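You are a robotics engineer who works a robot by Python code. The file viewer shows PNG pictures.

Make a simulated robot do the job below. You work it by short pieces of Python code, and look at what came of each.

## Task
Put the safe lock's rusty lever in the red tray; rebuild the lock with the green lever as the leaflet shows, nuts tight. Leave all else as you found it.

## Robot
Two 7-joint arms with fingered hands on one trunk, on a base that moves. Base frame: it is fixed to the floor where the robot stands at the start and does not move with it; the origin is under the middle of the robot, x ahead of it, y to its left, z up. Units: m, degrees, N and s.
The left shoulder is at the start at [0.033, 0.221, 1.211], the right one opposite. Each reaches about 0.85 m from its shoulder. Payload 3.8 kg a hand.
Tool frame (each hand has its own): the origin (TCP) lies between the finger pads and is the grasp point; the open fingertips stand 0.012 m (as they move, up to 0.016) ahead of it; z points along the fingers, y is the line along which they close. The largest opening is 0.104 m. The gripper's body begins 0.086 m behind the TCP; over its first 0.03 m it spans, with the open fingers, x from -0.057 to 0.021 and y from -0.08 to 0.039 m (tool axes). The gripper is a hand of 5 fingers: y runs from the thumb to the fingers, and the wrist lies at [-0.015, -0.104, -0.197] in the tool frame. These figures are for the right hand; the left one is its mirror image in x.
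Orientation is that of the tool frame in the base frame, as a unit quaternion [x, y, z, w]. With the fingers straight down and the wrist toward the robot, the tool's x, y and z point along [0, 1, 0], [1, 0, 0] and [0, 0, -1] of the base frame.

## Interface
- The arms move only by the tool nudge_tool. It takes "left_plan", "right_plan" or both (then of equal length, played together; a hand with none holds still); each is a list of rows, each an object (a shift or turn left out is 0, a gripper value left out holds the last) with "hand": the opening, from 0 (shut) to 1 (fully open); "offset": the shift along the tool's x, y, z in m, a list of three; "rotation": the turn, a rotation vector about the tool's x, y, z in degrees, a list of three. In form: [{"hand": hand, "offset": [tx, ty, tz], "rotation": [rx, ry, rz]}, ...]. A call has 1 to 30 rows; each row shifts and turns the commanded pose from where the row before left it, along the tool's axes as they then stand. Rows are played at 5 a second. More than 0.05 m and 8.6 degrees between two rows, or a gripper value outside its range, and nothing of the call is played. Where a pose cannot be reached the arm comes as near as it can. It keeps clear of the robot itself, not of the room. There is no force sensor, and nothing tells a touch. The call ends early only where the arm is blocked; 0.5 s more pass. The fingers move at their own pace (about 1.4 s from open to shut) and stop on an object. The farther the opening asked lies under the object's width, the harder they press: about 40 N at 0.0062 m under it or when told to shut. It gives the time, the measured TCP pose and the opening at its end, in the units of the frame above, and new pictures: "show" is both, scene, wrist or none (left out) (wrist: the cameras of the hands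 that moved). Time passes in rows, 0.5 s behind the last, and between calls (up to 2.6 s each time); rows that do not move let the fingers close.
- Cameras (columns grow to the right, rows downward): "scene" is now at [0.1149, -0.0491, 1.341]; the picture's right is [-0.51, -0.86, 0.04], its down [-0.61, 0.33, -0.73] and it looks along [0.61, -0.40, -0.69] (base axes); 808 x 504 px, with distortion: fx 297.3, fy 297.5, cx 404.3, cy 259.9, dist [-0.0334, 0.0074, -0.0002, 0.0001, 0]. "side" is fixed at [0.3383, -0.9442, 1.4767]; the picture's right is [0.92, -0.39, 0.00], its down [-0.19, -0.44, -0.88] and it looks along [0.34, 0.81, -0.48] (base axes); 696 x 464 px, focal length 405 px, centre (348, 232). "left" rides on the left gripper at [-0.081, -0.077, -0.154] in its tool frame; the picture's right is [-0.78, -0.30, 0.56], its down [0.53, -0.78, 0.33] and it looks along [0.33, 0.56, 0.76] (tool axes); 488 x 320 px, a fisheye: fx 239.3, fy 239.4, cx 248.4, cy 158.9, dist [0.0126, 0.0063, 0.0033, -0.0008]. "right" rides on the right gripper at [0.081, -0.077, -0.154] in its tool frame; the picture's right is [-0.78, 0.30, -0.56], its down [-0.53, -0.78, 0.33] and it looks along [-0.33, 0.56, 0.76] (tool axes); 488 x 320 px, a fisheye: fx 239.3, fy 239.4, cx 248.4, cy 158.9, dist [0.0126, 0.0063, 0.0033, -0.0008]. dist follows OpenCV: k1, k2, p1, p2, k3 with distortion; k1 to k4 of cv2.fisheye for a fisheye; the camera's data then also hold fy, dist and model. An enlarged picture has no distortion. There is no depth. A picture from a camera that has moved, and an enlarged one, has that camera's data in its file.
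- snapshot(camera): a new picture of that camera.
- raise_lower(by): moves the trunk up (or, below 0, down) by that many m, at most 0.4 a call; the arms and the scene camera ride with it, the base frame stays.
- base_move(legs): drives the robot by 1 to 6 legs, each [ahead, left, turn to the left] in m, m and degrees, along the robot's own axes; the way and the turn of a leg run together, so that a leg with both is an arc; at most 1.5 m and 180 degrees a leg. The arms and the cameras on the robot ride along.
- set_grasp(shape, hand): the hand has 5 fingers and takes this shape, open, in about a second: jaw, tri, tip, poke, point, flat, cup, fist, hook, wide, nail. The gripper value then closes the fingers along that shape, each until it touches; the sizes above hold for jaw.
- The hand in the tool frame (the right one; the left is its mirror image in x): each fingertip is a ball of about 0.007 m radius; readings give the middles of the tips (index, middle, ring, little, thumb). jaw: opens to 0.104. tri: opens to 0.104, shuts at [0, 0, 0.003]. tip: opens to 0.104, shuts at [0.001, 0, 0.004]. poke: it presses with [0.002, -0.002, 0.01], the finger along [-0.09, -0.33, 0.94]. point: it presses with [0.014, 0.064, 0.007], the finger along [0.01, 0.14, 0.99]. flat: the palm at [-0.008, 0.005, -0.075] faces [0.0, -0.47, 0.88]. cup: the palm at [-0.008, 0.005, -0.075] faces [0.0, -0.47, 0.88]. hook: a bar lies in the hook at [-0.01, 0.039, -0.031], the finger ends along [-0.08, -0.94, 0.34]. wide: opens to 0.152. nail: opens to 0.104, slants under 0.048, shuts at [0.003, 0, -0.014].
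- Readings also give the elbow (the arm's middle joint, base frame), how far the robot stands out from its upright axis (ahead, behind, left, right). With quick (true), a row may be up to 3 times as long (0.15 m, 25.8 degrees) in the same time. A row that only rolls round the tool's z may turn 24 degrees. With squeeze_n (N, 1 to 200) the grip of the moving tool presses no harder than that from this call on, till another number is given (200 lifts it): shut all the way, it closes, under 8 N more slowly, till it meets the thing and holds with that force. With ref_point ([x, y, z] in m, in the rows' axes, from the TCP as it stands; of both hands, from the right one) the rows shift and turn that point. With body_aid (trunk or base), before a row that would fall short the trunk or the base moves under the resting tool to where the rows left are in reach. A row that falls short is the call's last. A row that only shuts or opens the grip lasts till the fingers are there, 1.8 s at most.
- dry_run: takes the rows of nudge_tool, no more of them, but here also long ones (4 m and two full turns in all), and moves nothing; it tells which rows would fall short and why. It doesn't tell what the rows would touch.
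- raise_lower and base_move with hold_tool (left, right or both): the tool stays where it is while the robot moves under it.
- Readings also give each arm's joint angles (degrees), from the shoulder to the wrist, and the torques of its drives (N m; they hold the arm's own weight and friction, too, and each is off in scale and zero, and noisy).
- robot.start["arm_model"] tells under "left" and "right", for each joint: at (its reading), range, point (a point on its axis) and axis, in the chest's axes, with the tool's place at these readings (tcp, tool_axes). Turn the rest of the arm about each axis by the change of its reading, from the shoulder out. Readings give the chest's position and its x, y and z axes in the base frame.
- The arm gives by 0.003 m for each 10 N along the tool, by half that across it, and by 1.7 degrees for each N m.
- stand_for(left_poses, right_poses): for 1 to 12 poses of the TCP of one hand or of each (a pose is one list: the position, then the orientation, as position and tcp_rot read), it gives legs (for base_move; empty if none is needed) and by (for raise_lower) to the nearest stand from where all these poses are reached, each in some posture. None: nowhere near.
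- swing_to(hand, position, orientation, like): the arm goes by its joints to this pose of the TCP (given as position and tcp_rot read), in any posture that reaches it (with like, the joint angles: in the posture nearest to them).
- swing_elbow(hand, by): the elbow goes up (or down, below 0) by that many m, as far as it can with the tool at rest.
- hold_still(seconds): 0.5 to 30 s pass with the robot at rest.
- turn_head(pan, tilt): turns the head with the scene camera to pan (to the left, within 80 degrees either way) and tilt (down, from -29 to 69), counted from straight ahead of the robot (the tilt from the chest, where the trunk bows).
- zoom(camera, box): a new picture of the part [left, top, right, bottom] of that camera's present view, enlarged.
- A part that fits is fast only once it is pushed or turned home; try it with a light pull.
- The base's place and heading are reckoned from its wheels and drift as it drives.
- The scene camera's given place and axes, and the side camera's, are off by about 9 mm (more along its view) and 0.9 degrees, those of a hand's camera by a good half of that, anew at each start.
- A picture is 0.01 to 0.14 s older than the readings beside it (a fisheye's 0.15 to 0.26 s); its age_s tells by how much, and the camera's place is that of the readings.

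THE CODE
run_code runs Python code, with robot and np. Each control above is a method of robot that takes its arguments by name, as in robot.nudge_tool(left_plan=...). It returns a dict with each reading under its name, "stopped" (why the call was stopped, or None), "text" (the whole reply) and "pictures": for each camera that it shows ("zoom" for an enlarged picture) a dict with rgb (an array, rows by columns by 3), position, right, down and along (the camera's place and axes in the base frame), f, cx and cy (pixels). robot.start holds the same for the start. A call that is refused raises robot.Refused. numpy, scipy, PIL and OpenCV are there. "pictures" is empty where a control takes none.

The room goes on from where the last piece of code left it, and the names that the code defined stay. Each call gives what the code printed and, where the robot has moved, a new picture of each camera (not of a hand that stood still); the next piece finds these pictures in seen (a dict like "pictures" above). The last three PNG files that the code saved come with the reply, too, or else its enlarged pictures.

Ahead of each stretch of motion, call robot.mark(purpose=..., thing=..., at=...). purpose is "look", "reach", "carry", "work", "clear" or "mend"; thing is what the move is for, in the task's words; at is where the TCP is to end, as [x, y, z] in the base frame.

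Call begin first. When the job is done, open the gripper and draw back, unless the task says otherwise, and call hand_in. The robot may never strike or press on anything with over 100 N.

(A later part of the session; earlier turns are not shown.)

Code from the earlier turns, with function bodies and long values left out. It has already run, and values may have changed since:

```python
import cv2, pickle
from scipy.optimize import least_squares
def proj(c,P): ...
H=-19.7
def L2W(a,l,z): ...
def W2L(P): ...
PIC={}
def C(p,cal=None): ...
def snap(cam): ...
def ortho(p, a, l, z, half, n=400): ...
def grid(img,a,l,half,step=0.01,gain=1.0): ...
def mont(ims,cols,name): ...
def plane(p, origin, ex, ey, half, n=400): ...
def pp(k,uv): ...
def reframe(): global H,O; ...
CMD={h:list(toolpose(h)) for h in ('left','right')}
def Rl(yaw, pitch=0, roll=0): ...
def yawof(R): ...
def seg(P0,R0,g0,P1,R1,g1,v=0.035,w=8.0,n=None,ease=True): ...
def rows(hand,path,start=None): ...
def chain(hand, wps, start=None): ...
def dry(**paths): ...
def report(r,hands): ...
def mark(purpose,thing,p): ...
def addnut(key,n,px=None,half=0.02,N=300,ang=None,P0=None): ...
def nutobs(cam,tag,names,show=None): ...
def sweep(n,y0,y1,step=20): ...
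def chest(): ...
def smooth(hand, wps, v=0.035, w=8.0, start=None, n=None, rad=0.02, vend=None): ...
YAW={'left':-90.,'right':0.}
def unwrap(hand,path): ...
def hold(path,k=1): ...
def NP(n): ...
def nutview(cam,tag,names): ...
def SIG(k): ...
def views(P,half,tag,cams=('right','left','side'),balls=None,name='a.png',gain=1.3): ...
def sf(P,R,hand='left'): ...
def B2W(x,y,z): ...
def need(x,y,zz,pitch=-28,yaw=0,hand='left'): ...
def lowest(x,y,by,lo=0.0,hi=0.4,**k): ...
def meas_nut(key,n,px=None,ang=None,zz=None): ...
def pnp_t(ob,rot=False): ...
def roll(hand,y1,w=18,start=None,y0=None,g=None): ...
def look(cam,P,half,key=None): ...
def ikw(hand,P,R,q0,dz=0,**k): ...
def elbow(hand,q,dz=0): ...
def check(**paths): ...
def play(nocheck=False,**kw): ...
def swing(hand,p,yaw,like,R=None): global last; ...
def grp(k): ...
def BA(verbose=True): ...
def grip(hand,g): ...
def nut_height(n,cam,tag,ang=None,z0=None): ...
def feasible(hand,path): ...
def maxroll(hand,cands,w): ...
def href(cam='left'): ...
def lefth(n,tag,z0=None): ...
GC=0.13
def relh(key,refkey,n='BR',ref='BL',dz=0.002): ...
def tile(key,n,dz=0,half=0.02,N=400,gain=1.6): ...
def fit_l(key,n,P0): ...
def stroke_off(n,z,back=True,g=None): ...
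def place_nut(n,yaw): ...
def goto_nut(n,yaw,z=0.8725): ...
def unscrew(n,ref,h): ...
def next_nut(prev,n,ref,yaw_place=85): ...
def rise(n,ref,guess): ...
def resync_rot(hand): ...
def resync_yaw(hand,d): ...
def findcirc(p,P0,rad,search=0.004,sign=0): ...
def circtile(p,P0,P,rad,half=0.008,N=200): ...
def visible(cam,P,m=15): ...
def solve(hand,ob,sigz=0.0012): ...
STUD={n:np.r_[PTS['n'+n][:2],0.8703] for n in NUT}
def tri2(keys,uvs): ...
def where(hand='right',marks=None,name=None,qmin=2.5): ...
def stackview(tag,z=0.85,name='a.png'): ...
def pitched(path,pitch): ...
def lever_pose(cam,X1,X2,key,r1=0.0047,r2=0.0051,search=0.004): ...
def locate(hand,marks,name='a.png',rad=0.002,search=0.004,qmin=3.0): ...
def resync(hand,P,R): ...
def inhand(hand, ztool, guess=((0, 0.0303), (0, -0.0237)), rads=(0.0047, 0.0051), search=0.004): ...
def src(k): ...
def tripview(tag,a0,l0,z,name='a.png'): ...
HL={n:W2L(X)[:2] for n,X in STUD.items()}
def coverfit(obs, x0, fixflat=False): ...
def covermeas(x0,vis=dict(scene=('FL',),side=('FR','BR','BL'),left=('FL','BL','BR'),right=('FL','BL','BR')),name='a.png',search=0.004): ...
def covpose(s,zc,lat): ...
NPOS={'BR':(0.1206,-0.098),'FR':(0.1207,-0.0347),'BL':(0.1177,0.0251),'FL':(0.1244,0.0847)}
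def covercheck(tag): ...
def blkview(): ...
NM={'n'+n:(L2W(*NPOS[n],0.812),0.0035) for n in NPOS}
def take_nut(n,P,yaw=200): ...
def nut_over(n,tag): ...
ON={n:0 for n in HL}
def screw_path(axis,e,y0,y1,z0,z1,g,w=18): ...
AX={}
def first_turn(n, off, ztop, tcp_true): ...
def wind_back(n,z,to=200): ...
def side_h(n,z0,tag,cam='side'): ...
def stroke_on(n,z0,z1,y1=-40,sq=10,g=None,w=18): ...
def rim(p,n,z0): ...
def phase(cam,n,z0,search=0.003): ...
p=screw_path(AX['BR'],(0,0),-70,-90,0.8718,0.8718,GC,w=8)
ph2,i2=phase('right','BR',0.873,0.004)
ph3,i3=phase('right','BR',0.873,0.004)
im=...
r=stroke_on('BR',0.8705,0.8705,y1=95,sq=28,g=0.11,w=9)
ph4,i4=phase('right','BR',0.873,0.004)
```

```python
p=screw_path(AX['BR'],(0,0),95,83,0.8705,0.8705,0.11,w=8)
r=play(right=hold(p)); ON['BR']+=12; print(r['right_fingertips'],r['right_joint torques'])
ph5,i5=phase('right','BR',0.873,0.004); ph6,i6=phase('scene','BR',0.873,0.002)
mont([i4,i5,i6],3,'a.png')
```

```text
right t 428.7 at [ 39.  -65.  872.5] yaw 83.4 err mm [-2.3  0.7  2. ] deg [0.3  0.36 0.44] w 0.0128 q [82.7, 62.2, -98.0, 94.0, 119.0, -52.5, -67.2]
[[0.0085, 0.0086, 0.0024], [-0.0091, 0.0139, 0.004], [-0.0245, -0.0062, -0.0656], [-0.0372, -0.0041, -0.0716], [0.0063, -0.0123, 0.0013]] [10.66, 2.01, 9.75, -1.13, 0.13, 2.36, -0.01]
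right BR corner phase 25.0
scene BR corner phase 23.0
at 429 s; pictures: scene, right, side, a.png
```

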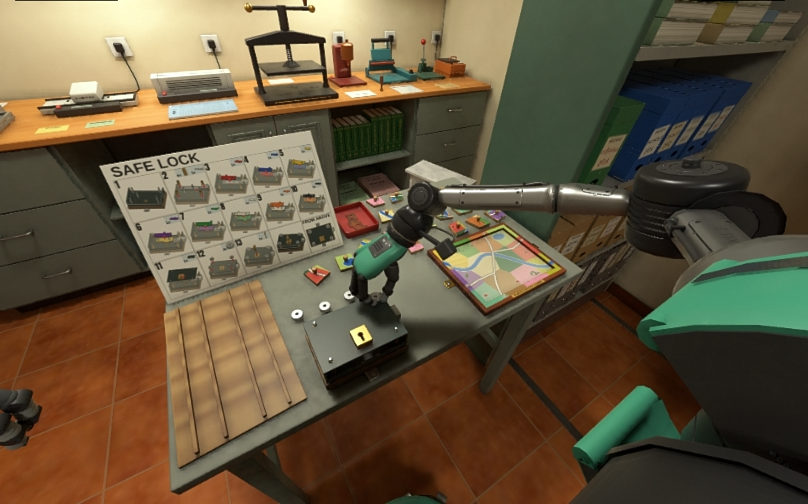

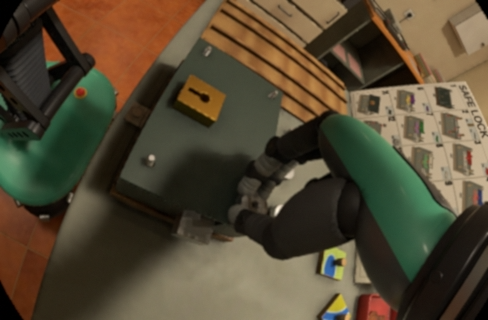

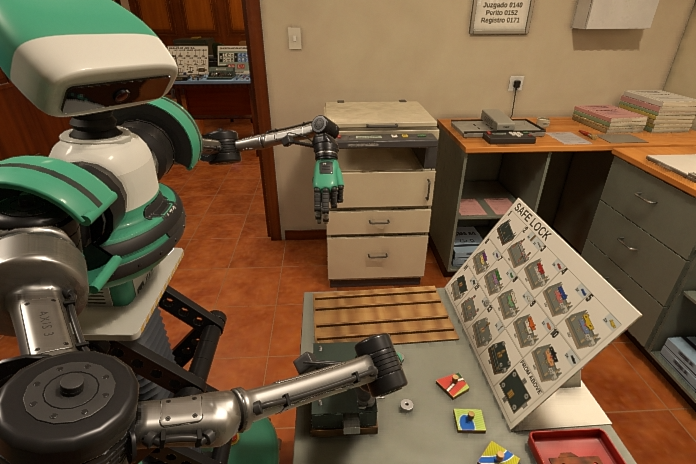

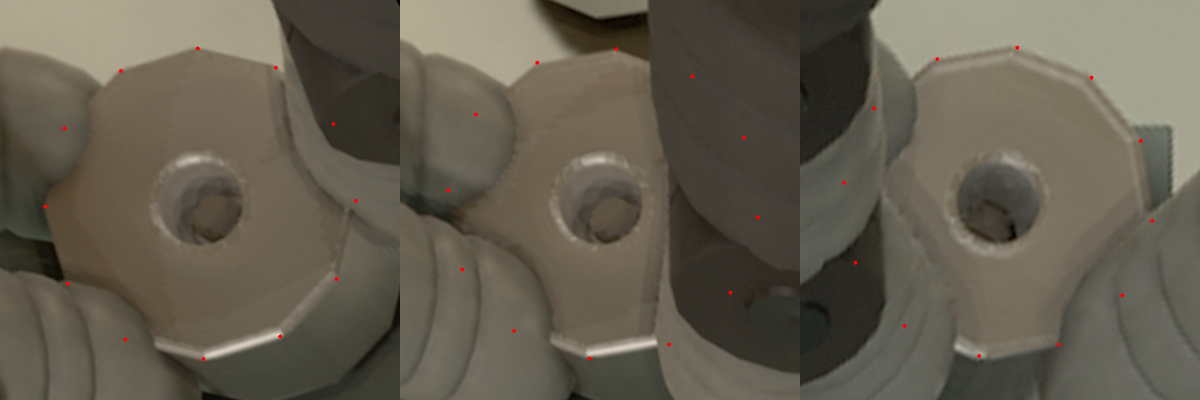

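```python
def to_nut(n,yaw=100):
    mark("clear","nut, now tight",(*W2L(CMD['right'][0])[:2],0.9))
    play(quiet=True,right=grip('right',0.34),squeeze_n=10)
    a,l,z=W2L(CMD['right'][0]); na,nl=NPOS[n]; y0=YAW['right']
    mark("reach","next nut",(na,nl,0.813))
    p=smooth('right',[((a,l,0.898),y0+(yaw-y0)*0.15,None,0.015),((na,nl,0.897),y0+(yaw-y0)*0.75,0.36),((na,nl,0.826),yaw,0.36,0.025)],w=8.2)
    r=play(right=hold(p,2))
def polyfit(p,n,z0,ph=None):
    # sub-pixel fit of the twelve-sided top; gives the height from the shift along the line of sight
    X=L2W(*HL[n],z0); c=C(p); g=cv2.GaussianBlur(np.sqrt(p['rgb'].astype(np.float32)+4),(0,0),0.8)
    view=(X-c['position'])[:2]; view/=np.linalg.norm(view); best=None
    for ph0 in (np.arange(0,30,3.) if ph is None else [ph]):
        x=np.array([0,0,0.01175,ph0])
        for it in range(3):
            A=np.radians(H+x[3]+15+30*np.repeat(np.arange(12),7)); t=np.tile(np.linspace(-0.75,0.75,7),12)*x[2]*np.tan(np.pi/12)
            nn=np.stack([np.cos(A),np.sin(A),0*A],1); tt=np.stack([-np.sin(A),np.cos(A),0*A],1); rs=np.linspace(-0.0009,0.0009,37)
            Q=X+np.r_[x[:2],0]+(x[2]+rs)[None,:,None]*nn[:,None,:]+(t[:,None]*tt)[:,None,:]
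            uv=proj(c,Q.reshape(-1,3)).astype(np.float32).reshape(len(A),len(rs),2); I=cv2.remap(g,uv[...,0],uv[...,1],cv2.INTER_CUBIC)
            G=np.linalg.norm(I[:,2:]-I[:,:-2],axis=2); k=G.argmax(1); d=rs[1:-1][k]
            f=least_squares(lambda y:(y[0]*nn[:,0]+y[1]*nn[:,1]+y[2]-y[3]*t-d)*1000,np.zeros(4),loss='soft_l1',f_scale=0.08,x_scale=[.001,.001,.001,.1])
            x[:3]+=f.x[:3]; x[3]+=np.degrees(f.x[3])
        e=np.mean(np.minimum(np.abs(f.fun),0.3))
        if best is None or e<best[0]: best=(e,x.copy())
    e,x=best; Q=X+np.r_[x[:2],0]; d=Q-c['position']; Xc=X-c['position']; s=(Xc[:2]@d[:2])/(d[:2]@d[:2])
    return round((c['position']+s*d)[2]*1000,2),round(x[3]%30,1),round(x[2]*1000,2),round(e,3)
to_nut('FL')
P,R,T,x=where(marks={'nFL':NM['nFL'],'FL':STUD['FL'],'BL':STUD['BL']},name='a.png',qmin=2.5)
for cam in ('side','scene'):
    snap(cam); p=look(cam,L2W(*HL['BR'],0.873),0.022,cam+'_done_BR'); print(cam,'now',polyfit(p,'BR',0.873),'old',polyfit(PIC[cam+'1_BR'],'BR',0.873))
mont([rim(PIC[k],'BR',0.873)[4] for k in ('side1_BR','side_done_BR','scene1_BR','scene_done_BR')],4,'b.png')
for k in ('on2','on3','on4','on6'): print(k,polyfit(PIC[k+'_side_BR'],'BR',dict(on2=.8749,on3=.8742,on4=.8736,on6=.873)[k]))
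```

```text
right t 433.1 at [124.9  84.3 829.8] yaw 100.4 err mm [ 0.5 -0.4  3.8] deg [0.02 0.1  0.39] w 0.035 q [78.4, 22.5, -95.0, 53.1, 123.4, -62.8, -83.4]
nFL [ 2.1 -1. ] 2.1; FL [ 2.5 -0.9] 3.6; BL [ 2.1 -1.1] 6.7; 
data off by [-1.9  0.6  0.6] true [123.   84.9 830.3] true-cmd [-1.4  0.2  4.3] res [-0.05  0.06  0.08 -0.13]
tips [[110.4, 108.5, 827.0], [126.4, 111.2, 826.8], [128.0, 58.0, 827.1]]
side now (np.float64(873.21), np.float64(25.2), np.float64(11.99), np.float64(0.108)) old (np.float64(872.89), np.float64(0.5), np.float64(11.83), np.float64(0.097))
scene now (np.float64(872.71), np.float64(25.5), np.float64(11.88), np.float64(0.15)) old (np.float64(872.86), np.float64(0.0), np.float64(11.59), np.float64(0.074))
on2 (np.float64(874.86), np.float64(18.6), np.float64(12.07), np.float64(0.083))
on3 (np.float64(874.23), np.float64(28.7), np.float64(12.08), np.float64(0.098))
on4 (np.float64(873.65), np.float64(9.5), np.float64(12.06), np.float64(0.104))
on6 (np.float64(873.07), np.float64(3.8), np.float64(11.99), np.float64(0.126))
at 433 s; pictures: scene, right, side, a.png, b.png
```

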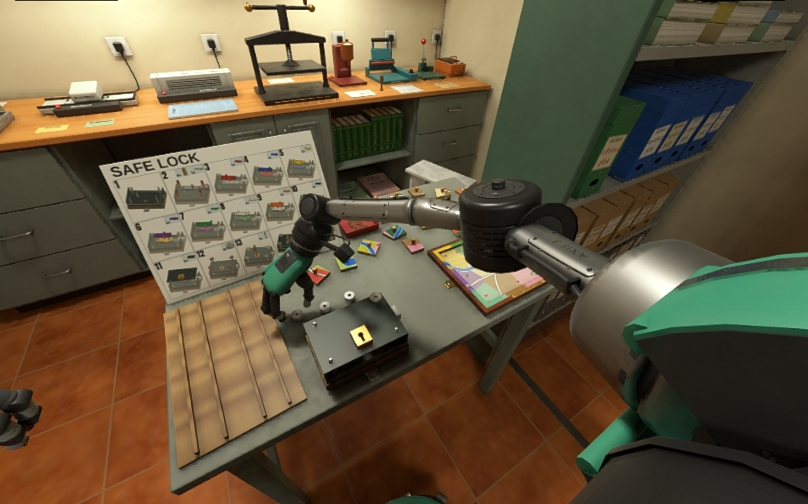

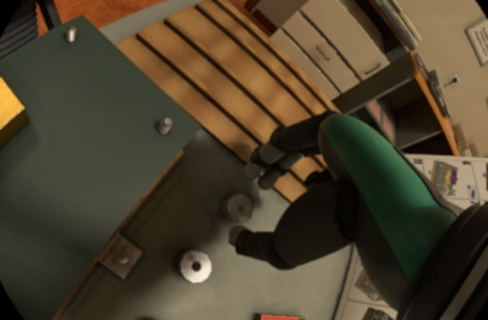

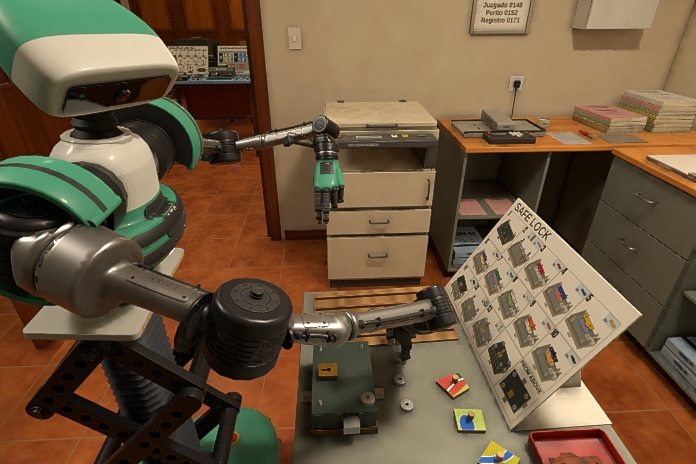

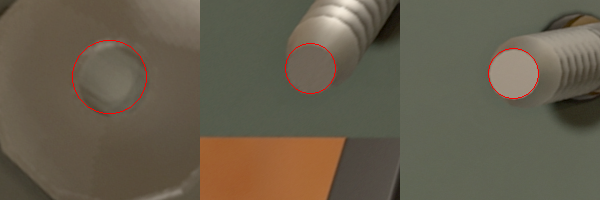

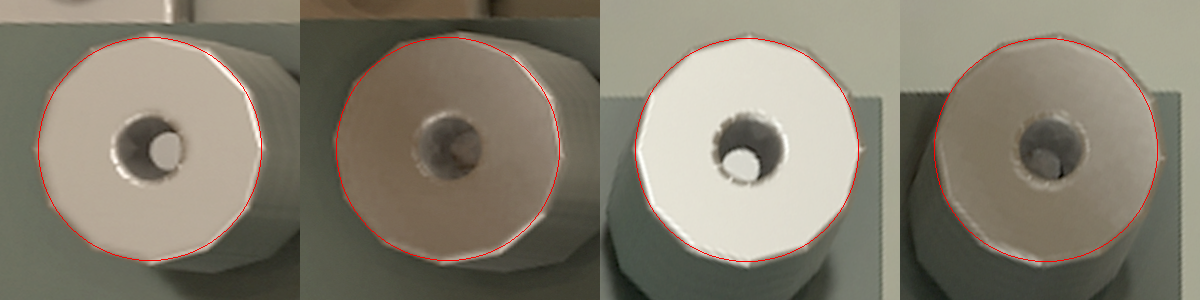

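```python
import matplotlib
def edgeprof(p,n,z0,ph):
    X=L2W(*HL[n],z0); c=C(p); g=p['rgb'].astype(np.float32); view=(X-c['position'])[:2]; view/=np.linalg.norm(view); out=[]
    rs=np.linspace(0.0108,0.0132,97)
    for k in range(12):
        A=np.radians(H+ph+15+30*k); nn=np.array([np.cos(A),np.sin(A),0]); tt=np.array([-np.sin(A),np.cos(A),0]); t=np.linspace(-0.7,0.7,21)*0.0032
        Q=X+rs[None,:,None]*nn+t[:,None,None]*tt; uv=proj(c,Q.reshape(-1,3)).astype(np.float32).reshape(len(t),len(rs),2)
        out.append((nn[:2]@view,cv2.remap(g,uv[...,0],uv[...,1],cv2.INTER_CUBIC).mean(0)))
    return rs,out
def farfit(p,n,z0,ph):
    rs,out=edgeprof(p,n,z0,ph); res=[]
    for cs,I in out:
        if cs>-0.3:
            chroma=I[:,0]/I[:,1]; G=np.abs(np.gradient(cv2.GaussianBlur(np.log(I+3),(1,0),sigmaX=0.1,sigmaY=2),axis=0)); G=np.linalg.norm(G,axis=1)
            res.append((round(cs,2),round(rs[G.argmax()]*1000,2)))
    return sorted(res,reverse=True)
tiles=[]
for k,ph,z0 in (('side1_BR',0.3,.873),('on4_side_BR',9.5,.873),('on6_side_BR',3.8,.873),('side_done_BR',25.2,.873),('scene1_BR',0,.873),('scene_done_BR',25.4,.873)):
    print(k,[(float(a),float(b)) for a,b in farfit(PIC[k],'BR',z0,ph)])
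    rs,out=edgeprof(PIC[k],'BR',z0,ph); out=sorted(out,key=lambda o:-o[0])
    t=np.stack([o[1] for o in out]); t=np.clip(t/t.max()*255,0,255).astype(np.uint8); t=cv2.resize(t,(485,240),interpolation=cv2.INTER_NEAREST); t[:,242]=(255,0,0); tiles.append(t)
mont(tiles,2,'a.png')
```

```text
Traceback (most recent call last):
  File "code125", line 2, in <module>
    import matplotlib
ModuleNotFoundError: No module named 'matplotlib'
at 433 s; pictures: none, as the robot has not moved
```

```python
def edgeprof(p,n,z0,ph):
    X=L2W(*HL[n],z0); c=C(p); g=p['rgb'].astype(np.float32); view=(X-c['position'])[:2]; view/=np.linalg.norm(view); out=[]
    rs=np.linspace(0.0108,0.0132,97)
    for k in range(12):
        A=np.radians(H+ph+15+30*k); nn=np.array([np.cos(A),np.sin(A),0]); tt=np.array([-np.sin(A),np.cos(A),0]); t=np.linspace(-0.7,0.7,21)*0.0032
        Q=X+rs[None,:,None]*nn+t[:,None,None]*tt; uv=proj(c,Q.reshape(-1,3)).astype(np.float32).reshape(len(t),len(rs),2)
        out.append((nn[:2]@view,cv2.remap(g,uv[...,0],uv[...,1],cv2.INTER_CUBIC).mean(0)))
    return rs,out
def farfit(p,n,z0,ph):
    rs,out=edgeprof(p,n,z0,ph); res=[]
    for cs,I in out:
        if cs>-0.3:
            G=np.linalg.norm(np.gradient(I,axis=0),axis=1); G=np.convolve(G,np.ones(5)/5,'same')
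            res.append((round(float(cs),2),round(float(rs[G.argmax()]*1000),2)))
    return sorted(res,reverse=True)
tiles=[]
for k,ph,z0 in (('side1_BR',0.3,.873),('on4_side_BR',9.5,.873),('on6_side_BR',3.8,.873),('side_done_BR',25.2,.873),('scene1_BR',0,.873),('scene_done_BR',25.4,.873)):
    print(k,farfit(PIC[k],'BR',z0,ph))
    rs,out=edgeprof(PIC[k],'BR',z0,ph); out=sorted(out,key=lambda o:-o[0])
    t=np.stack([o[1] for o in out]); t=np.clip(t/t.max()*255,0,255).astype(np.uint8); t=cv2.resize(t,(485,240),interpolation=cv2.INTER_NEAREST); t[:,242]=(255,0,0); t[-3:]=255; tiles.append(t)
mont(tiles,2,'a.png')
```

```text
side1_BR [(0.99, 11.62), (0.92, 11.8), (0.79, 11.6), (0.61, 11.58), (0.38, 11.73), (0.13, 11.67), (-0.13, 11.83)]
on4_side_BR [(1.0, 12.5), (0.88, 12.5), (0.85, 12.38), (0.53, 12.45), (0.47, 12.15), (0.03, 12.22), (-0.03, 11.95)]
on6_side_BR [(1.0, 12.08), (0.9, 12.0), (0.83, 12.1), (0.56, 11.95), (0.44, 11.65), (0.07, 11.93), (-0.07, 11.85)]
side_done_BR [(0.98, 12.12), (0.95, 12.05), (0.74, 12.2), (0.68, 11.97), (0.3, 12.22), (0.22, 11.9), (-0.22, 11.88)]
scene1_BR [(0.98, 11.55), (0.94, 11.45), (0.76, 11.62), (0.65, 11.32), (0.34, 11.7), (0.18, 11.32), (-0.18, 11.73)]
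scene_done_BR [(1.0, 11.6), (0.91, 11.55), (0.81, 12.18), (0.58, 11.43), (0.41, 12.1), (0.1, 11.43), (-0.1, 12.1)]
at 433 s; pictures: a.png
```

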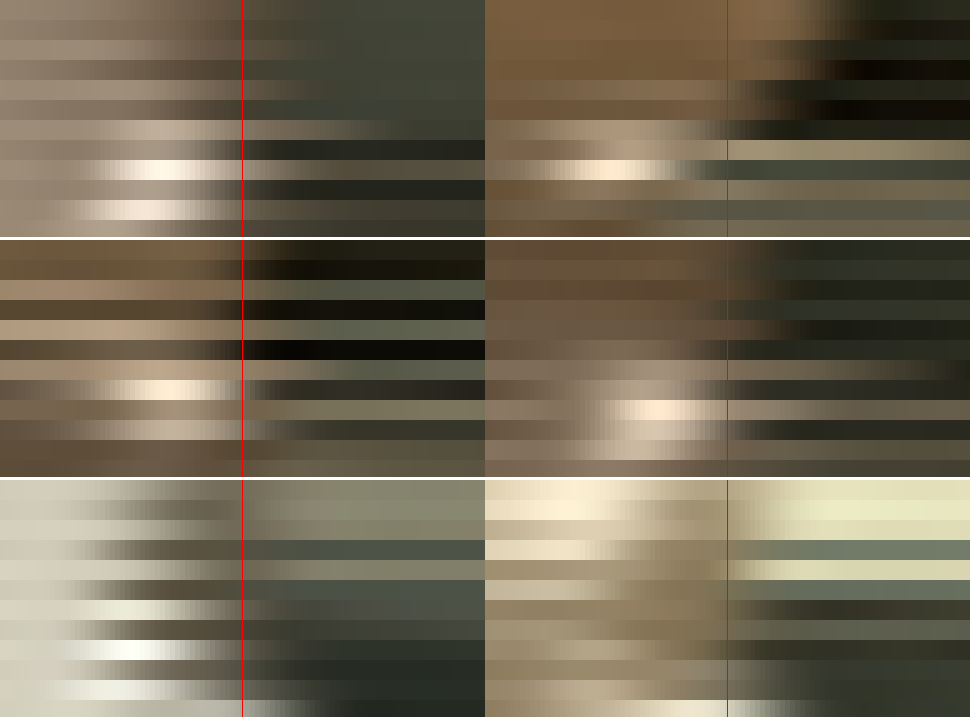

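```python
take_nut('FL',P)
P,R=nut_over('FL','nb2')
```

```text
0.0249 [[0.0079, 0.0181, 0.0043], [-0.0092, 0.017, 0.003], [-0.0257, -0.0071, -0.0574], [-0.0364, -0.0087, -0.0647], [-0.0001, -0.0153, 0.0018]]
right t 438.8 at [-37.1  63.  885.6] yaw -159.5 err mm [ 4.9 -0.9 -1.9] deg [0.06 0.11 0.47] w 0.0196 q [88.7, 22.1, -103.2, 84.6, 111.1, -101.8, -137.4]
[[0.01, 0.0158, 0.0035], [-0.0086, 0.0165, 0.0043], [-0.0247, -0.0057, -0.0656], [-0.036, -0.006, -0.0714], [-0.0001, -0.0153, 0.0018]]
BL [2.5 0.1] 5.5; BR [3.1 0.9] 5.1; FR [3.5 0.6] 4.0; 
data off by [-2.8 -0.1  1.2] true [-39.9  62.9 886.8] true-cmd [ 2.1 -1.  -0.7] res [-0.7   0.17  0.08 -0.42  0.1   0.05]
tips [[-51.2, 48.0, 883.3], [-58.4, 65.2, 882.5], [-25.6, 68.3, 885.0]]
right nut - stud [ 1.3 -1.9 15.7] 2.4
scene nut - stud [ 0.3  2.5 15.7] 1.6
side nut - stud [ 1.8 -1.8 15.7] 2.6
left nut - stud [ 1.7  1.4 15.7] 2.3
at 439 s; pictures: scene, right, side, a.png, b.png, c.png
```

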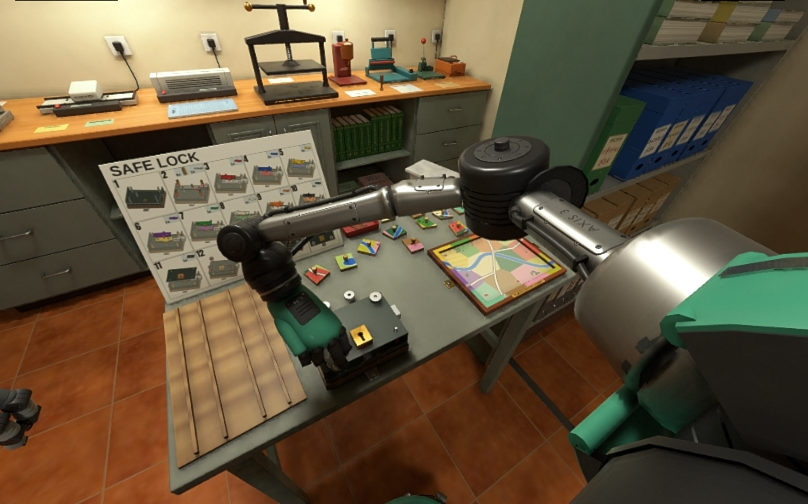

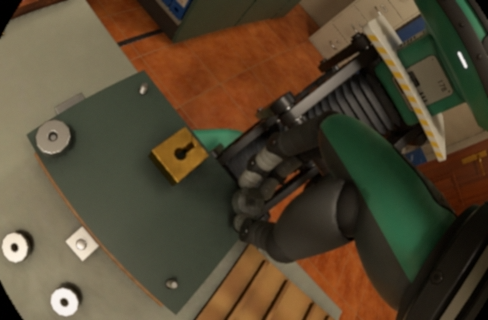

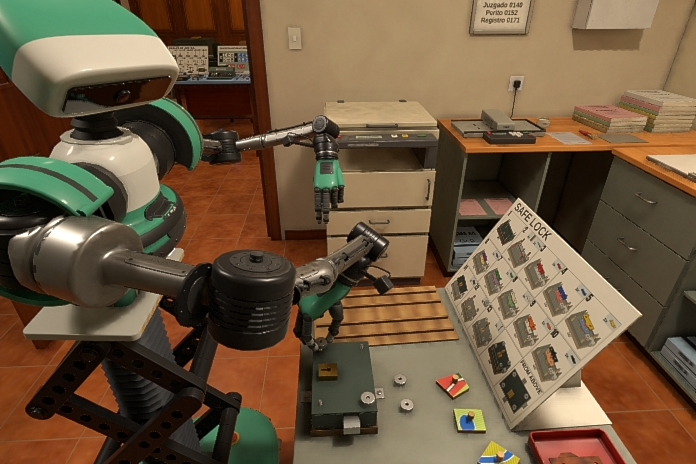

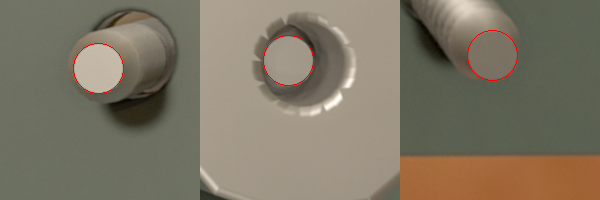

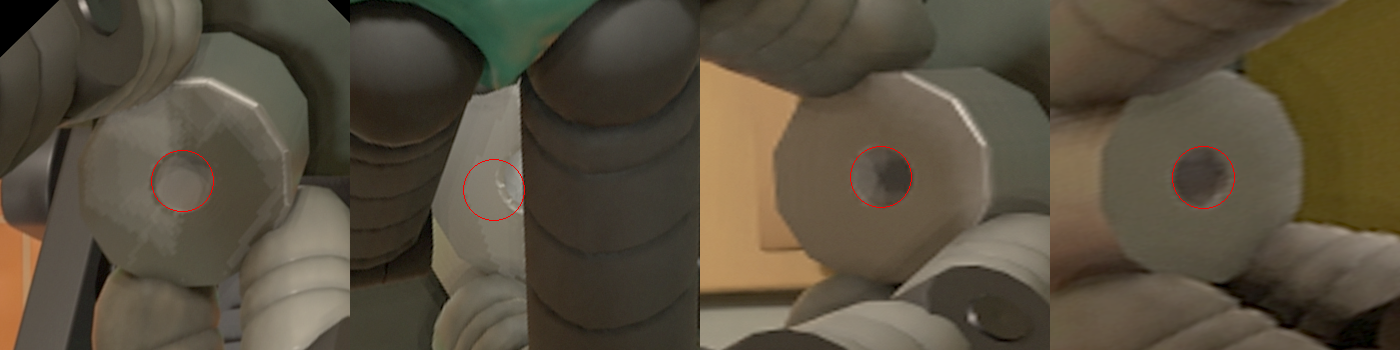

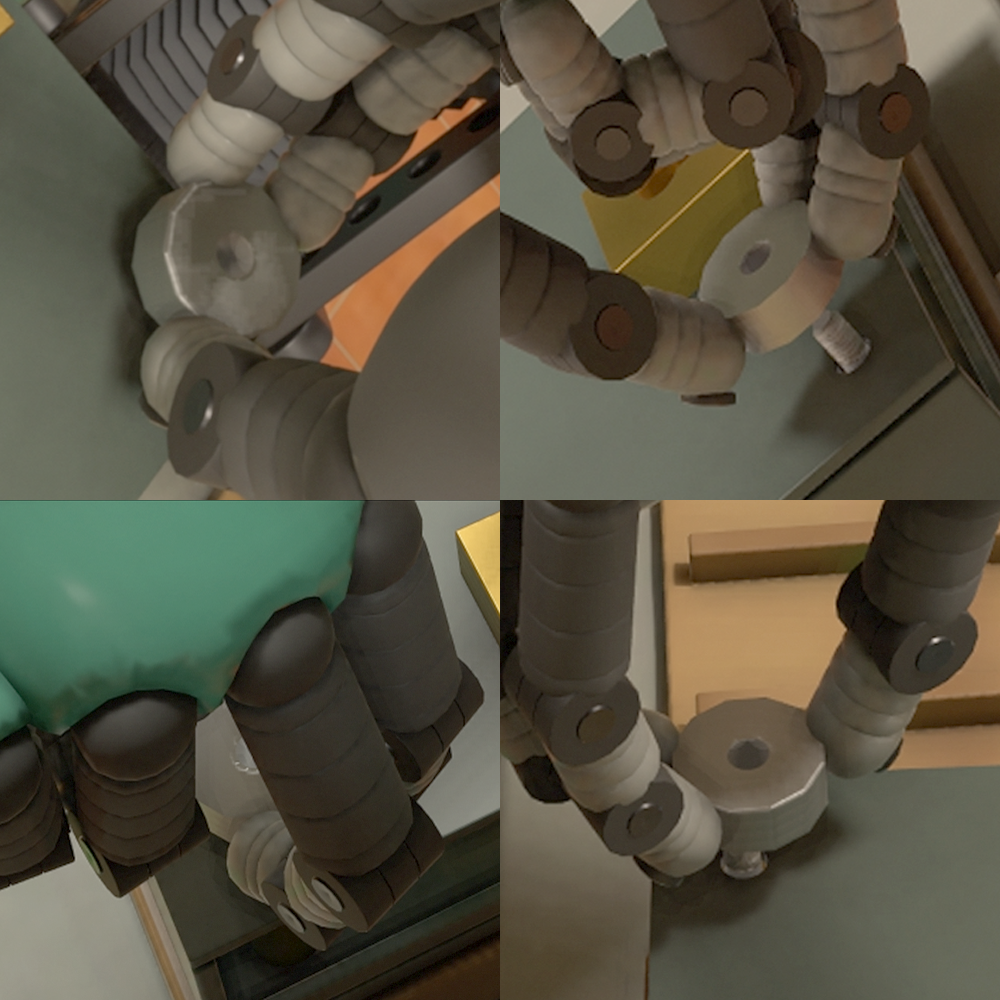

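```python
def first_turn(n,off,ztop,tcp_true):
    CMD['right'][0]=tcp_true.copy(); c=W2L(tcp_true); e=c[:2]-(HL[n]+off)
    c1=c+np.r_[-np.array(off),0.8757-ztop]; AX[n]=HL[n].copy(); y0=YAW['right']
    p=chain('right',[dict(p=(c1[0],c1[1],c[2]-0.003),n=1),dict(p=tuple(c1),v=0.004)])
    r=play(right=p,quiet=True); print('set',r['right_fingertips'],r['right_joint torques'])
    mark("work","nut screwed onto its stud",(*HL[n],0.876))
    for y1 in (-65,-55,-45,-35,-25):
        p=screw_path(AX[n],e,y0,y1,c1[2],c1[2]-0.0008,GC)
        if feasible('right',p): break
    r=play(right=p); ON[n]+=y0-y1; print(r['right_fingertips'],r['right_joint torques'])
    return c1[2]-0.0008
def resync_at(n,marks):
    try:
        P,R,T,x=where(marks=marks,name=None,qmin=3.0)
        if np.linalg.norm(P-CMD['right'][0])<0.006: CMD['right'][0]=P.copy()
    except Exception as e: print('no fix',e)
def height(n,z0,tag):
    snap('side'); p=look('side',L2W(*HL[n],z0),0.022,f'{tag}_side_{n}'); o=rim(p,n,z0); z1=o[1]/1000
    f=polyfit(p,n,z1); print(n,'rim',o[:4],'poly',[float(v) for v in f]); return f[0]/1000,o[4]
z=first_turn('FL',np.array([0.0018,-0.0011]),0.8853,P)
wind_back('FL',z-0.0005)
resync_at('FL',{k:STUD[k] for k in ('BL','FR')})
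h,im=height('FL',0.8753,'on1'); mont([im],1,'a.png')
```

```text
set [[0.01, 0.0158, 0.0035], [-0.0086, 0.0165, 0.0043], [-0.0247, -0.0057, -0.0656], [-0.036, -0.006, -0.0714], [-0.0001, -0.0153, 0.0018]] [10.85, -0.37, 6.62, 0.21, 0.76, -0.67, 0.1]
right t 443.6 at [-42.3  65.  873.9] yaw -65.0 err mm [-0.2  0.8 -2.5] deg [ 0.41 -0.36 -0.04] w 0.0205 q [78.7, 25.2, -98.9, 113.1, 54.5, -114.9, 153.5]
[[0.0077, 0.016, 0.0039], [-0.0084, 0.0172, 0.0028], [-0.0247, -0.0057, -0.0656], [-0.036, -0.006, -0.0714], [0.0011, -0.015, 0.0022]] [8.82, -2.86, 6.51, 1.14, -0.16, 0.15, 0.14]
BL [ 1.3 -0.5] 5.4; FR [ 1.6 -0.4] 3.8; 
data off by [-1.3  0.5  0.2] true [-43.3  65.8 876.1] true-cmd [-1.4  1.9  0.2] res [-0.1   0.01  0.14 -0.01]
tips [[-61.6, 49.9, 871.9], [-68.4, 64.2, 872.0], [-19.8, 74.4, 872.6]]
FL rim (np.float64(875.35), np.float64(875.33), np.float64(12.21), np.float64(0.17)) poly [875.3, 26.8, 12.11, 0.135]
at 449 s; pictures: scene, right, side, a.png
```

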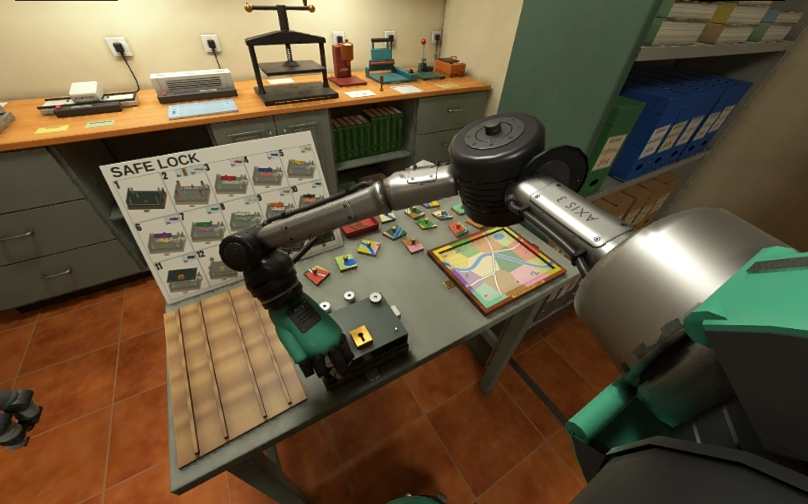

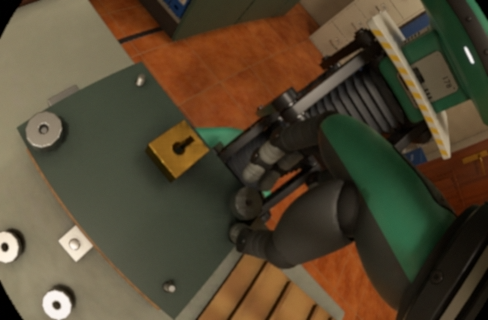

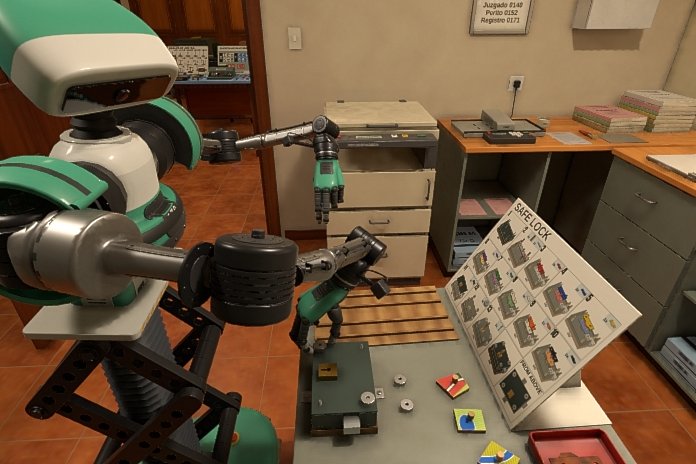

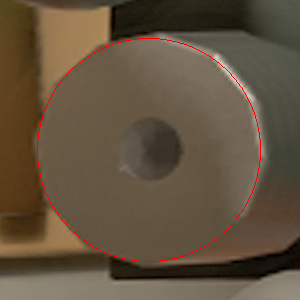

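```python
def run_down(n,h,marks,y1=-55,k=3):
    ims=[]
    for i in range(k):
        z0=max(h+0.0006,0.8737); z1=max(h-0.0001,0.8737)
        r=stroke_on(n,z0,z1,y1=y1); print('   q',r['right_joint angles'])
        wind_back(n,z1); resync_at(n,marks)
        h,im=height(n,h-0.00068,f'on{i+2}'); ims.append(im)
    mont(ims,len(ims),'a.png'); return h
h=run_down('FL',h,{k:STUD[k] for k in ('BL','FR')})
```

```text
FL turned 520 w 0.0187 [[0.0094, 0.0146, 0.0028], [-0.0096, 0.0138, 0.003]] [-0.0009, -0.0168, 0.0014] [9.54, 0.36, 6.46, 0.53, -1.42, -1.04, 0.24] yaw 0.15
   q [79.6, 27.8, -100.7, 117.1, 49.3, -111.6, 145.0]
BL [1.6 0.4] 4.9; FR [ 3.7 -0.8] 3.5; 
data off by [-1.8 -0.1 -0.3] true [-42.6  63.  874.2] true-cmd [-0.6 -0.9 -1. ] res [-0.33  0.01  2.96 -0.01]
tips [[-61.3, 46.1, 870.2], [-67.1, 62.9, 871.3], [-19.6, 72.3, 871.9]]
FL rim (np.float64(874.72), np.float64(874.64), np.float64(12.2), np.float64(0.15)) poly [874.57, 18.2, 12.1, 0.11]
FL turned 775 w 0.0173 [[0.0078, 0.0154, 0.0037], [-0.009, 0.0155, 0.0031]] [-0.0023, -0.0177, 0.0034] [9.62, -1.78, 7.31, 0.04, -1.51, 0.16, 0.29] yaw 0.62
   q [81.6, 27.3, -102.3, 117.2, 50.7, -110.6, 145.7]
BL [1.7 0.2] 5.0; FR [ 3.6 -0.7] 3.6; 
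data off by [-1.9 -0.  -0.1] true [-42.4  64.5 877.1] true-cmd [-0.4  0.6  2.7] res [-0.31  0.01  2.48 -0.02]
tips [[-62.2, 48.1, 873.0], [-67.4, 66.2, 873.4], [-19.3, 74.5, 873.7]]
FL rim (np.float64(874.09), np.float64(873.99), np.float64(12.26), np.float64(0.2)) poly [873.9, 8.8, 12.15, 0.134]
FL turned 1030 w 0.0187 [[0.008, 0.0138, 0.0028], [-0.0089, 0.0151, 0.0025]] [-0.002, -0.0166, 0.003] [9.59, -0.19, 7.06, -0.11, -1.22, -0.57, 0.27] yaw 0.51
   q [80.3, 27.6, -101.6, 116.7, 49.7, -110.6, 145.1]
BL [ 1.5 -0.1] 5.2; FR [ 1.1 -0.6] 3.7; 
data off by [-1.5  0.3 -0.5] true [-39.6  64.3 873.1] true-cmd [ 2.4  0.4 -0.7] res [ 0.03 -0.02 -0.03  0.01]
tips [[-59.0, 47.7, 869.1], [-65.1, 64.6, 868.5], [-17.3, 72.3, 870.1]]
FL rim (np.float64(873.37), np.float64(873.21), np.float64(12.17), np.float64(0.16)) poly [873.17, 28.9, 12.1, 0.12]
at 478 s; pictures: scene, side, a.png
```

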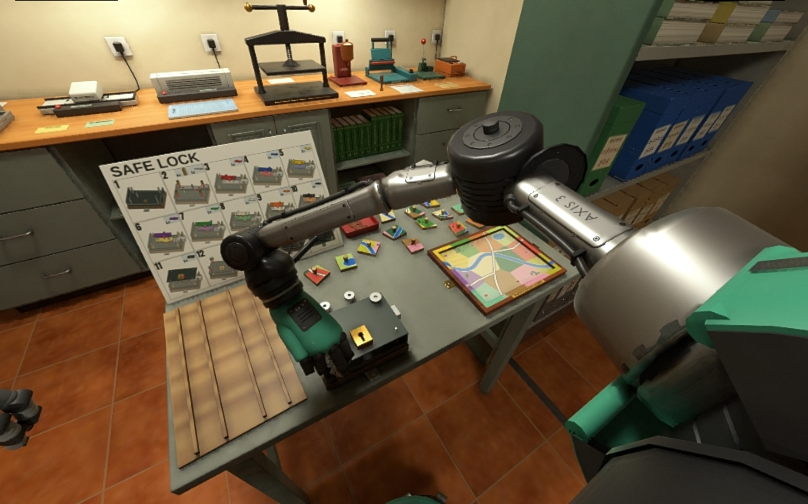

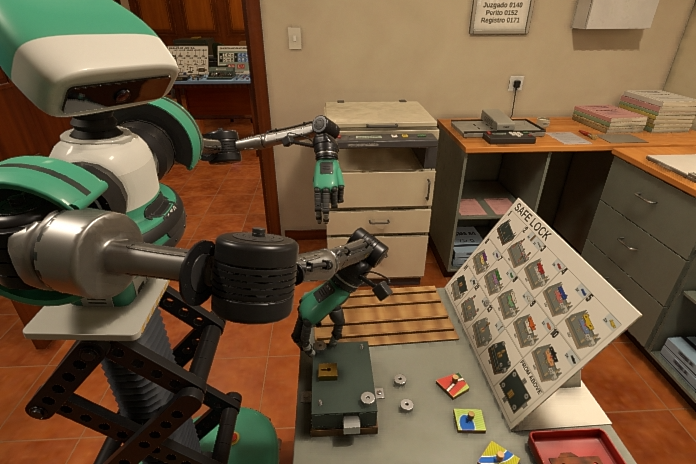

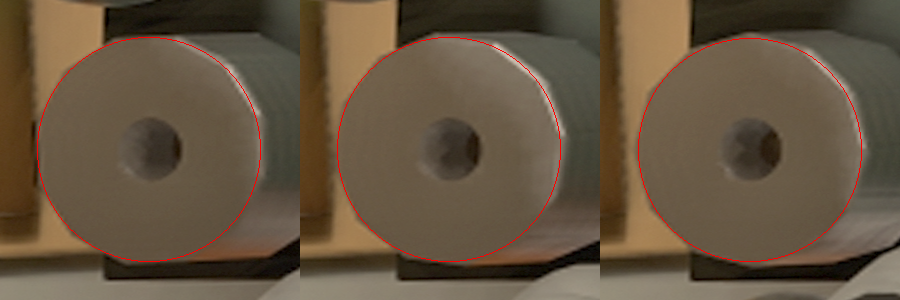

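```python
def tighten(n,deg,sq=22,g=0.12,z=0.8737):
    y0=YAW['right']; r=stroke_on(n,z,z,y1=y0-deg,sq=sq,g=g,w=14)
    ph,i=phase('right',n,0.873,0.004); return ph,i
def more(n,deg=14,g=0.12,z=0.8737):
    y0=YAW['right']; p=screw_path(AX[n],(0,0),y0,y0-deg,z,z,g,w=8)
    r=play(right=p,quiet=True); ON[n]+=deg; print(r['right_fingertips'],r['right_joint torques'])
    return phase('right',n,0.873,0.004)
a1,i1=tighten('FL',100); a2,i2=more('FL')
mont([i1,i2],2,'a.png')
```

```text
FL turned 1130 w 0.0168 [[0.008, 0.012, 0.0024], [-0.0077, 0.0157, 0.0026]] [-0.0007, -0.0159, 0.002] [10.42, -0.98, 8.98, 0.18, 0.71, 1.74, 0.14] yaw 0.12
right FL corner phase 6.0
[[0.008, 0.012, 0.0024], [-0.0097, 0.0144, 0.0025], [-0.025, -0.0037, -0.0664], [-0.0372, -0.0048, -0.0703], [0.0003, -0.0158, 0.0016]] [10.0, -1.37, 8.82, -0.12, 0.39, 2.3, 0.14]
right FL corner phase 23.0
at 482 s; pictures: scene, right, side, a.png
```

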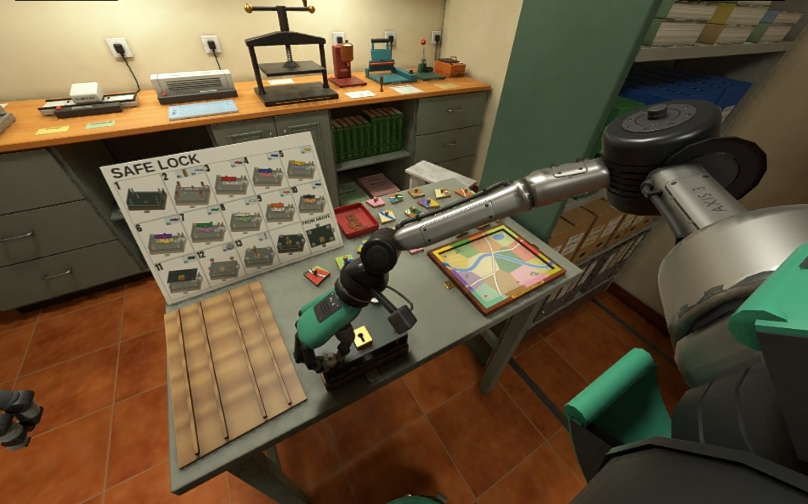

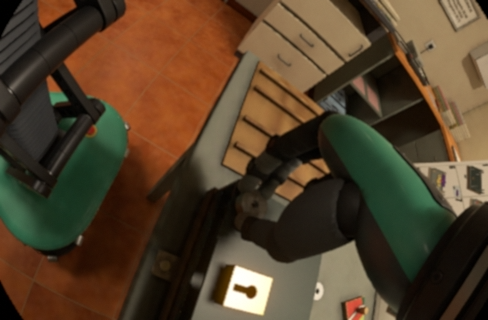

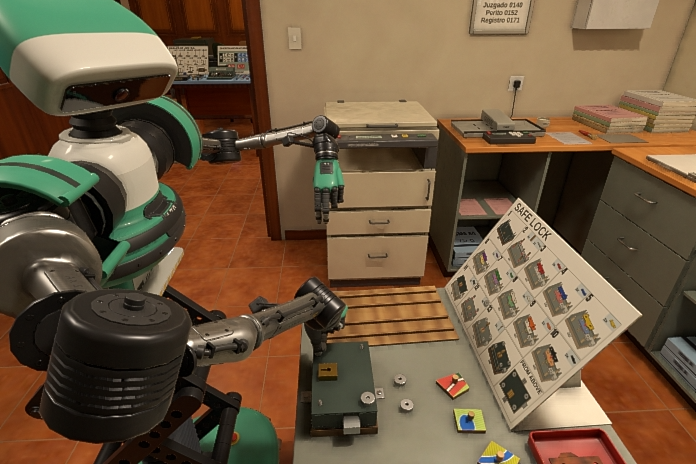

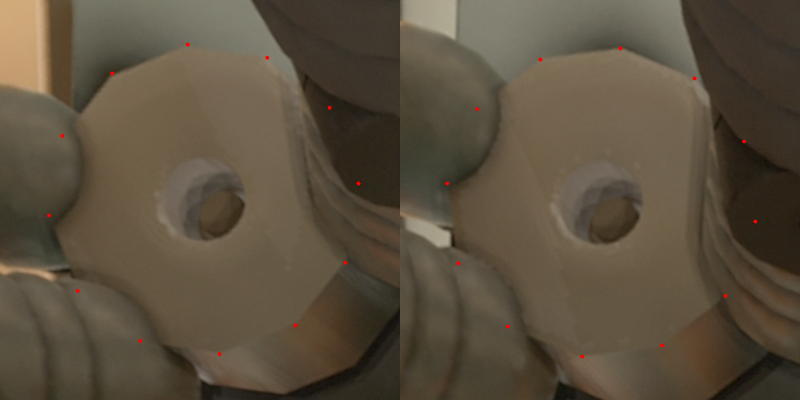

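```python
a3,i3=more('FL',42); a4,i4=more('FL',14)
mont([i2,i3,i4],3,'a.png')
```

```text
[[0.0085, 0.0118, 0.0047], [-0.0093, 0.0159, 0.0033], [-0.025, -0.0037, -0.0664], [-0.036, -0.0053, -0.0711], [-0.0013, -0.0144, 0.0036]] [8.72, 0.21, 7.73, 0.16, -0.82, 0.52, 0.14]
right FL corner phase 2.0
[[0.0085, 0.0118, 0.0047], [-0.0103, 0.0151, 0.004], [-0.025, -0.0037, -0.0664], [-0.0369, -0.0047, -0.0712], [-0.0013, -0.0144, 0.0036]] [8.39, 1.69, 7.9, 0.55, -1.12, -0.01, 0.19]
right FL corner phase 22.0
at 485 s; pictures: scene, right, side, a.png
```

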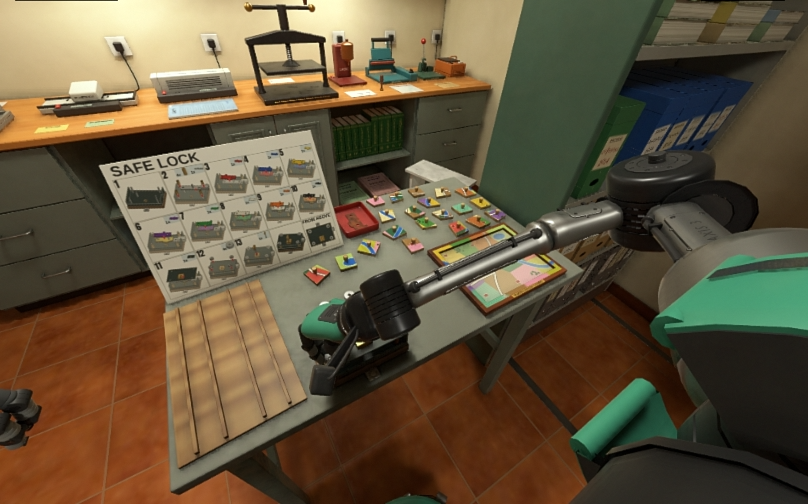

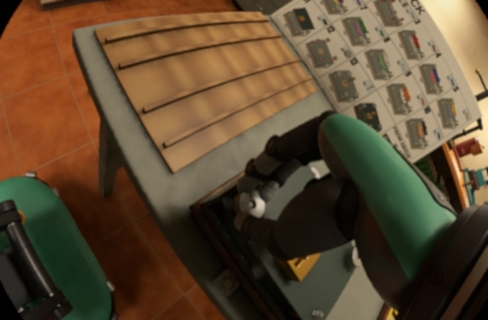

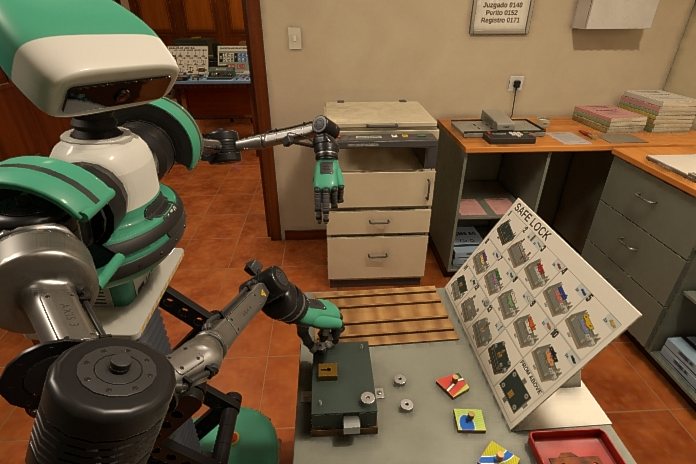

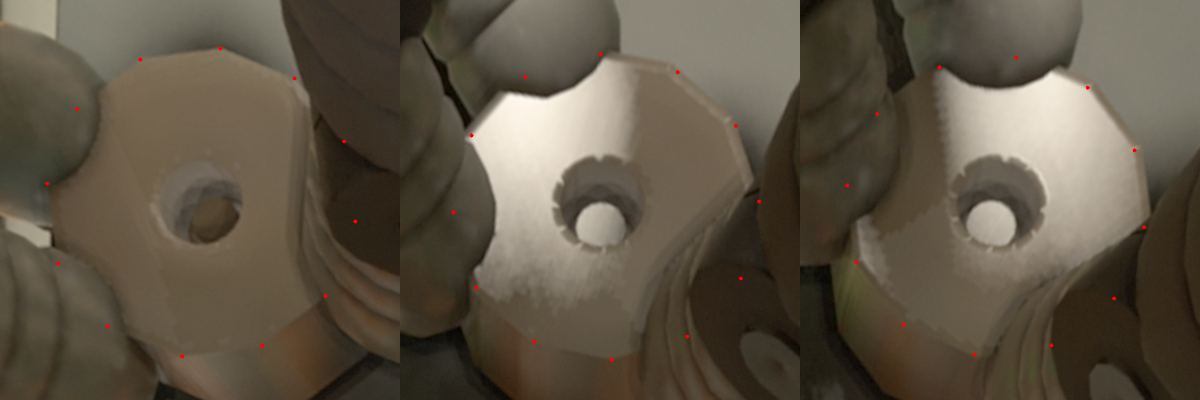

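```python
tiles=[]
for cam in ('side','scene'):
    snap(cam); p=look(cam,L2W(*HL['BR'],0.873),0.022,cam+'_done2_BR'); print(cam,'BR now',[float(v) for v in polyfit(p,'BR',0.873)],'old',[float(v) for v in polyfit(PIC[cam+'1_BR'],'BR',0.873)])
    for k in (cam+'1_BR',cam+'_done2_BR'): tiles.append(grid(ortho(PIC[k],*HL['BR'],0.873,0.014,560),*HL['BR'],0.014,0.002))
mont(tiles,2,'a.png')
tiles=[]
p=look('side',L2W(*HL['FL'],0.873),0.022,'side_mid_FL'); print('FL now',[float(v) for v in polyfit(p,'FL',0.873)],'old',[float(v) for v in polyfit(PIC['side1_FL'],'FL',0.873)])
for k in ('side1_FL','on4_side_FL','side_mid_FL'): tiles.append(grid(ortho(PIC[k],*HL['FL'],0.873,0.014,500),*HL['FL'],0.014,0.002,gain=1.4))
mont(tiles,3,'b.png')
```

```text
side BR now [872.58, 26.0, 11.73, 0.118] old [872.89, 0.5, 11.83, 0.097]
scene BR now [872.96, 0.7, 11.5, 0.226] old [872.86, 0.0, 11.59, 0.074]
FL now [872.7, 22.3, 11.94, 0.2] old [873.03, 29.5, 12.07, 0.086]
at 485 s; pictures: a.png, b.png
```

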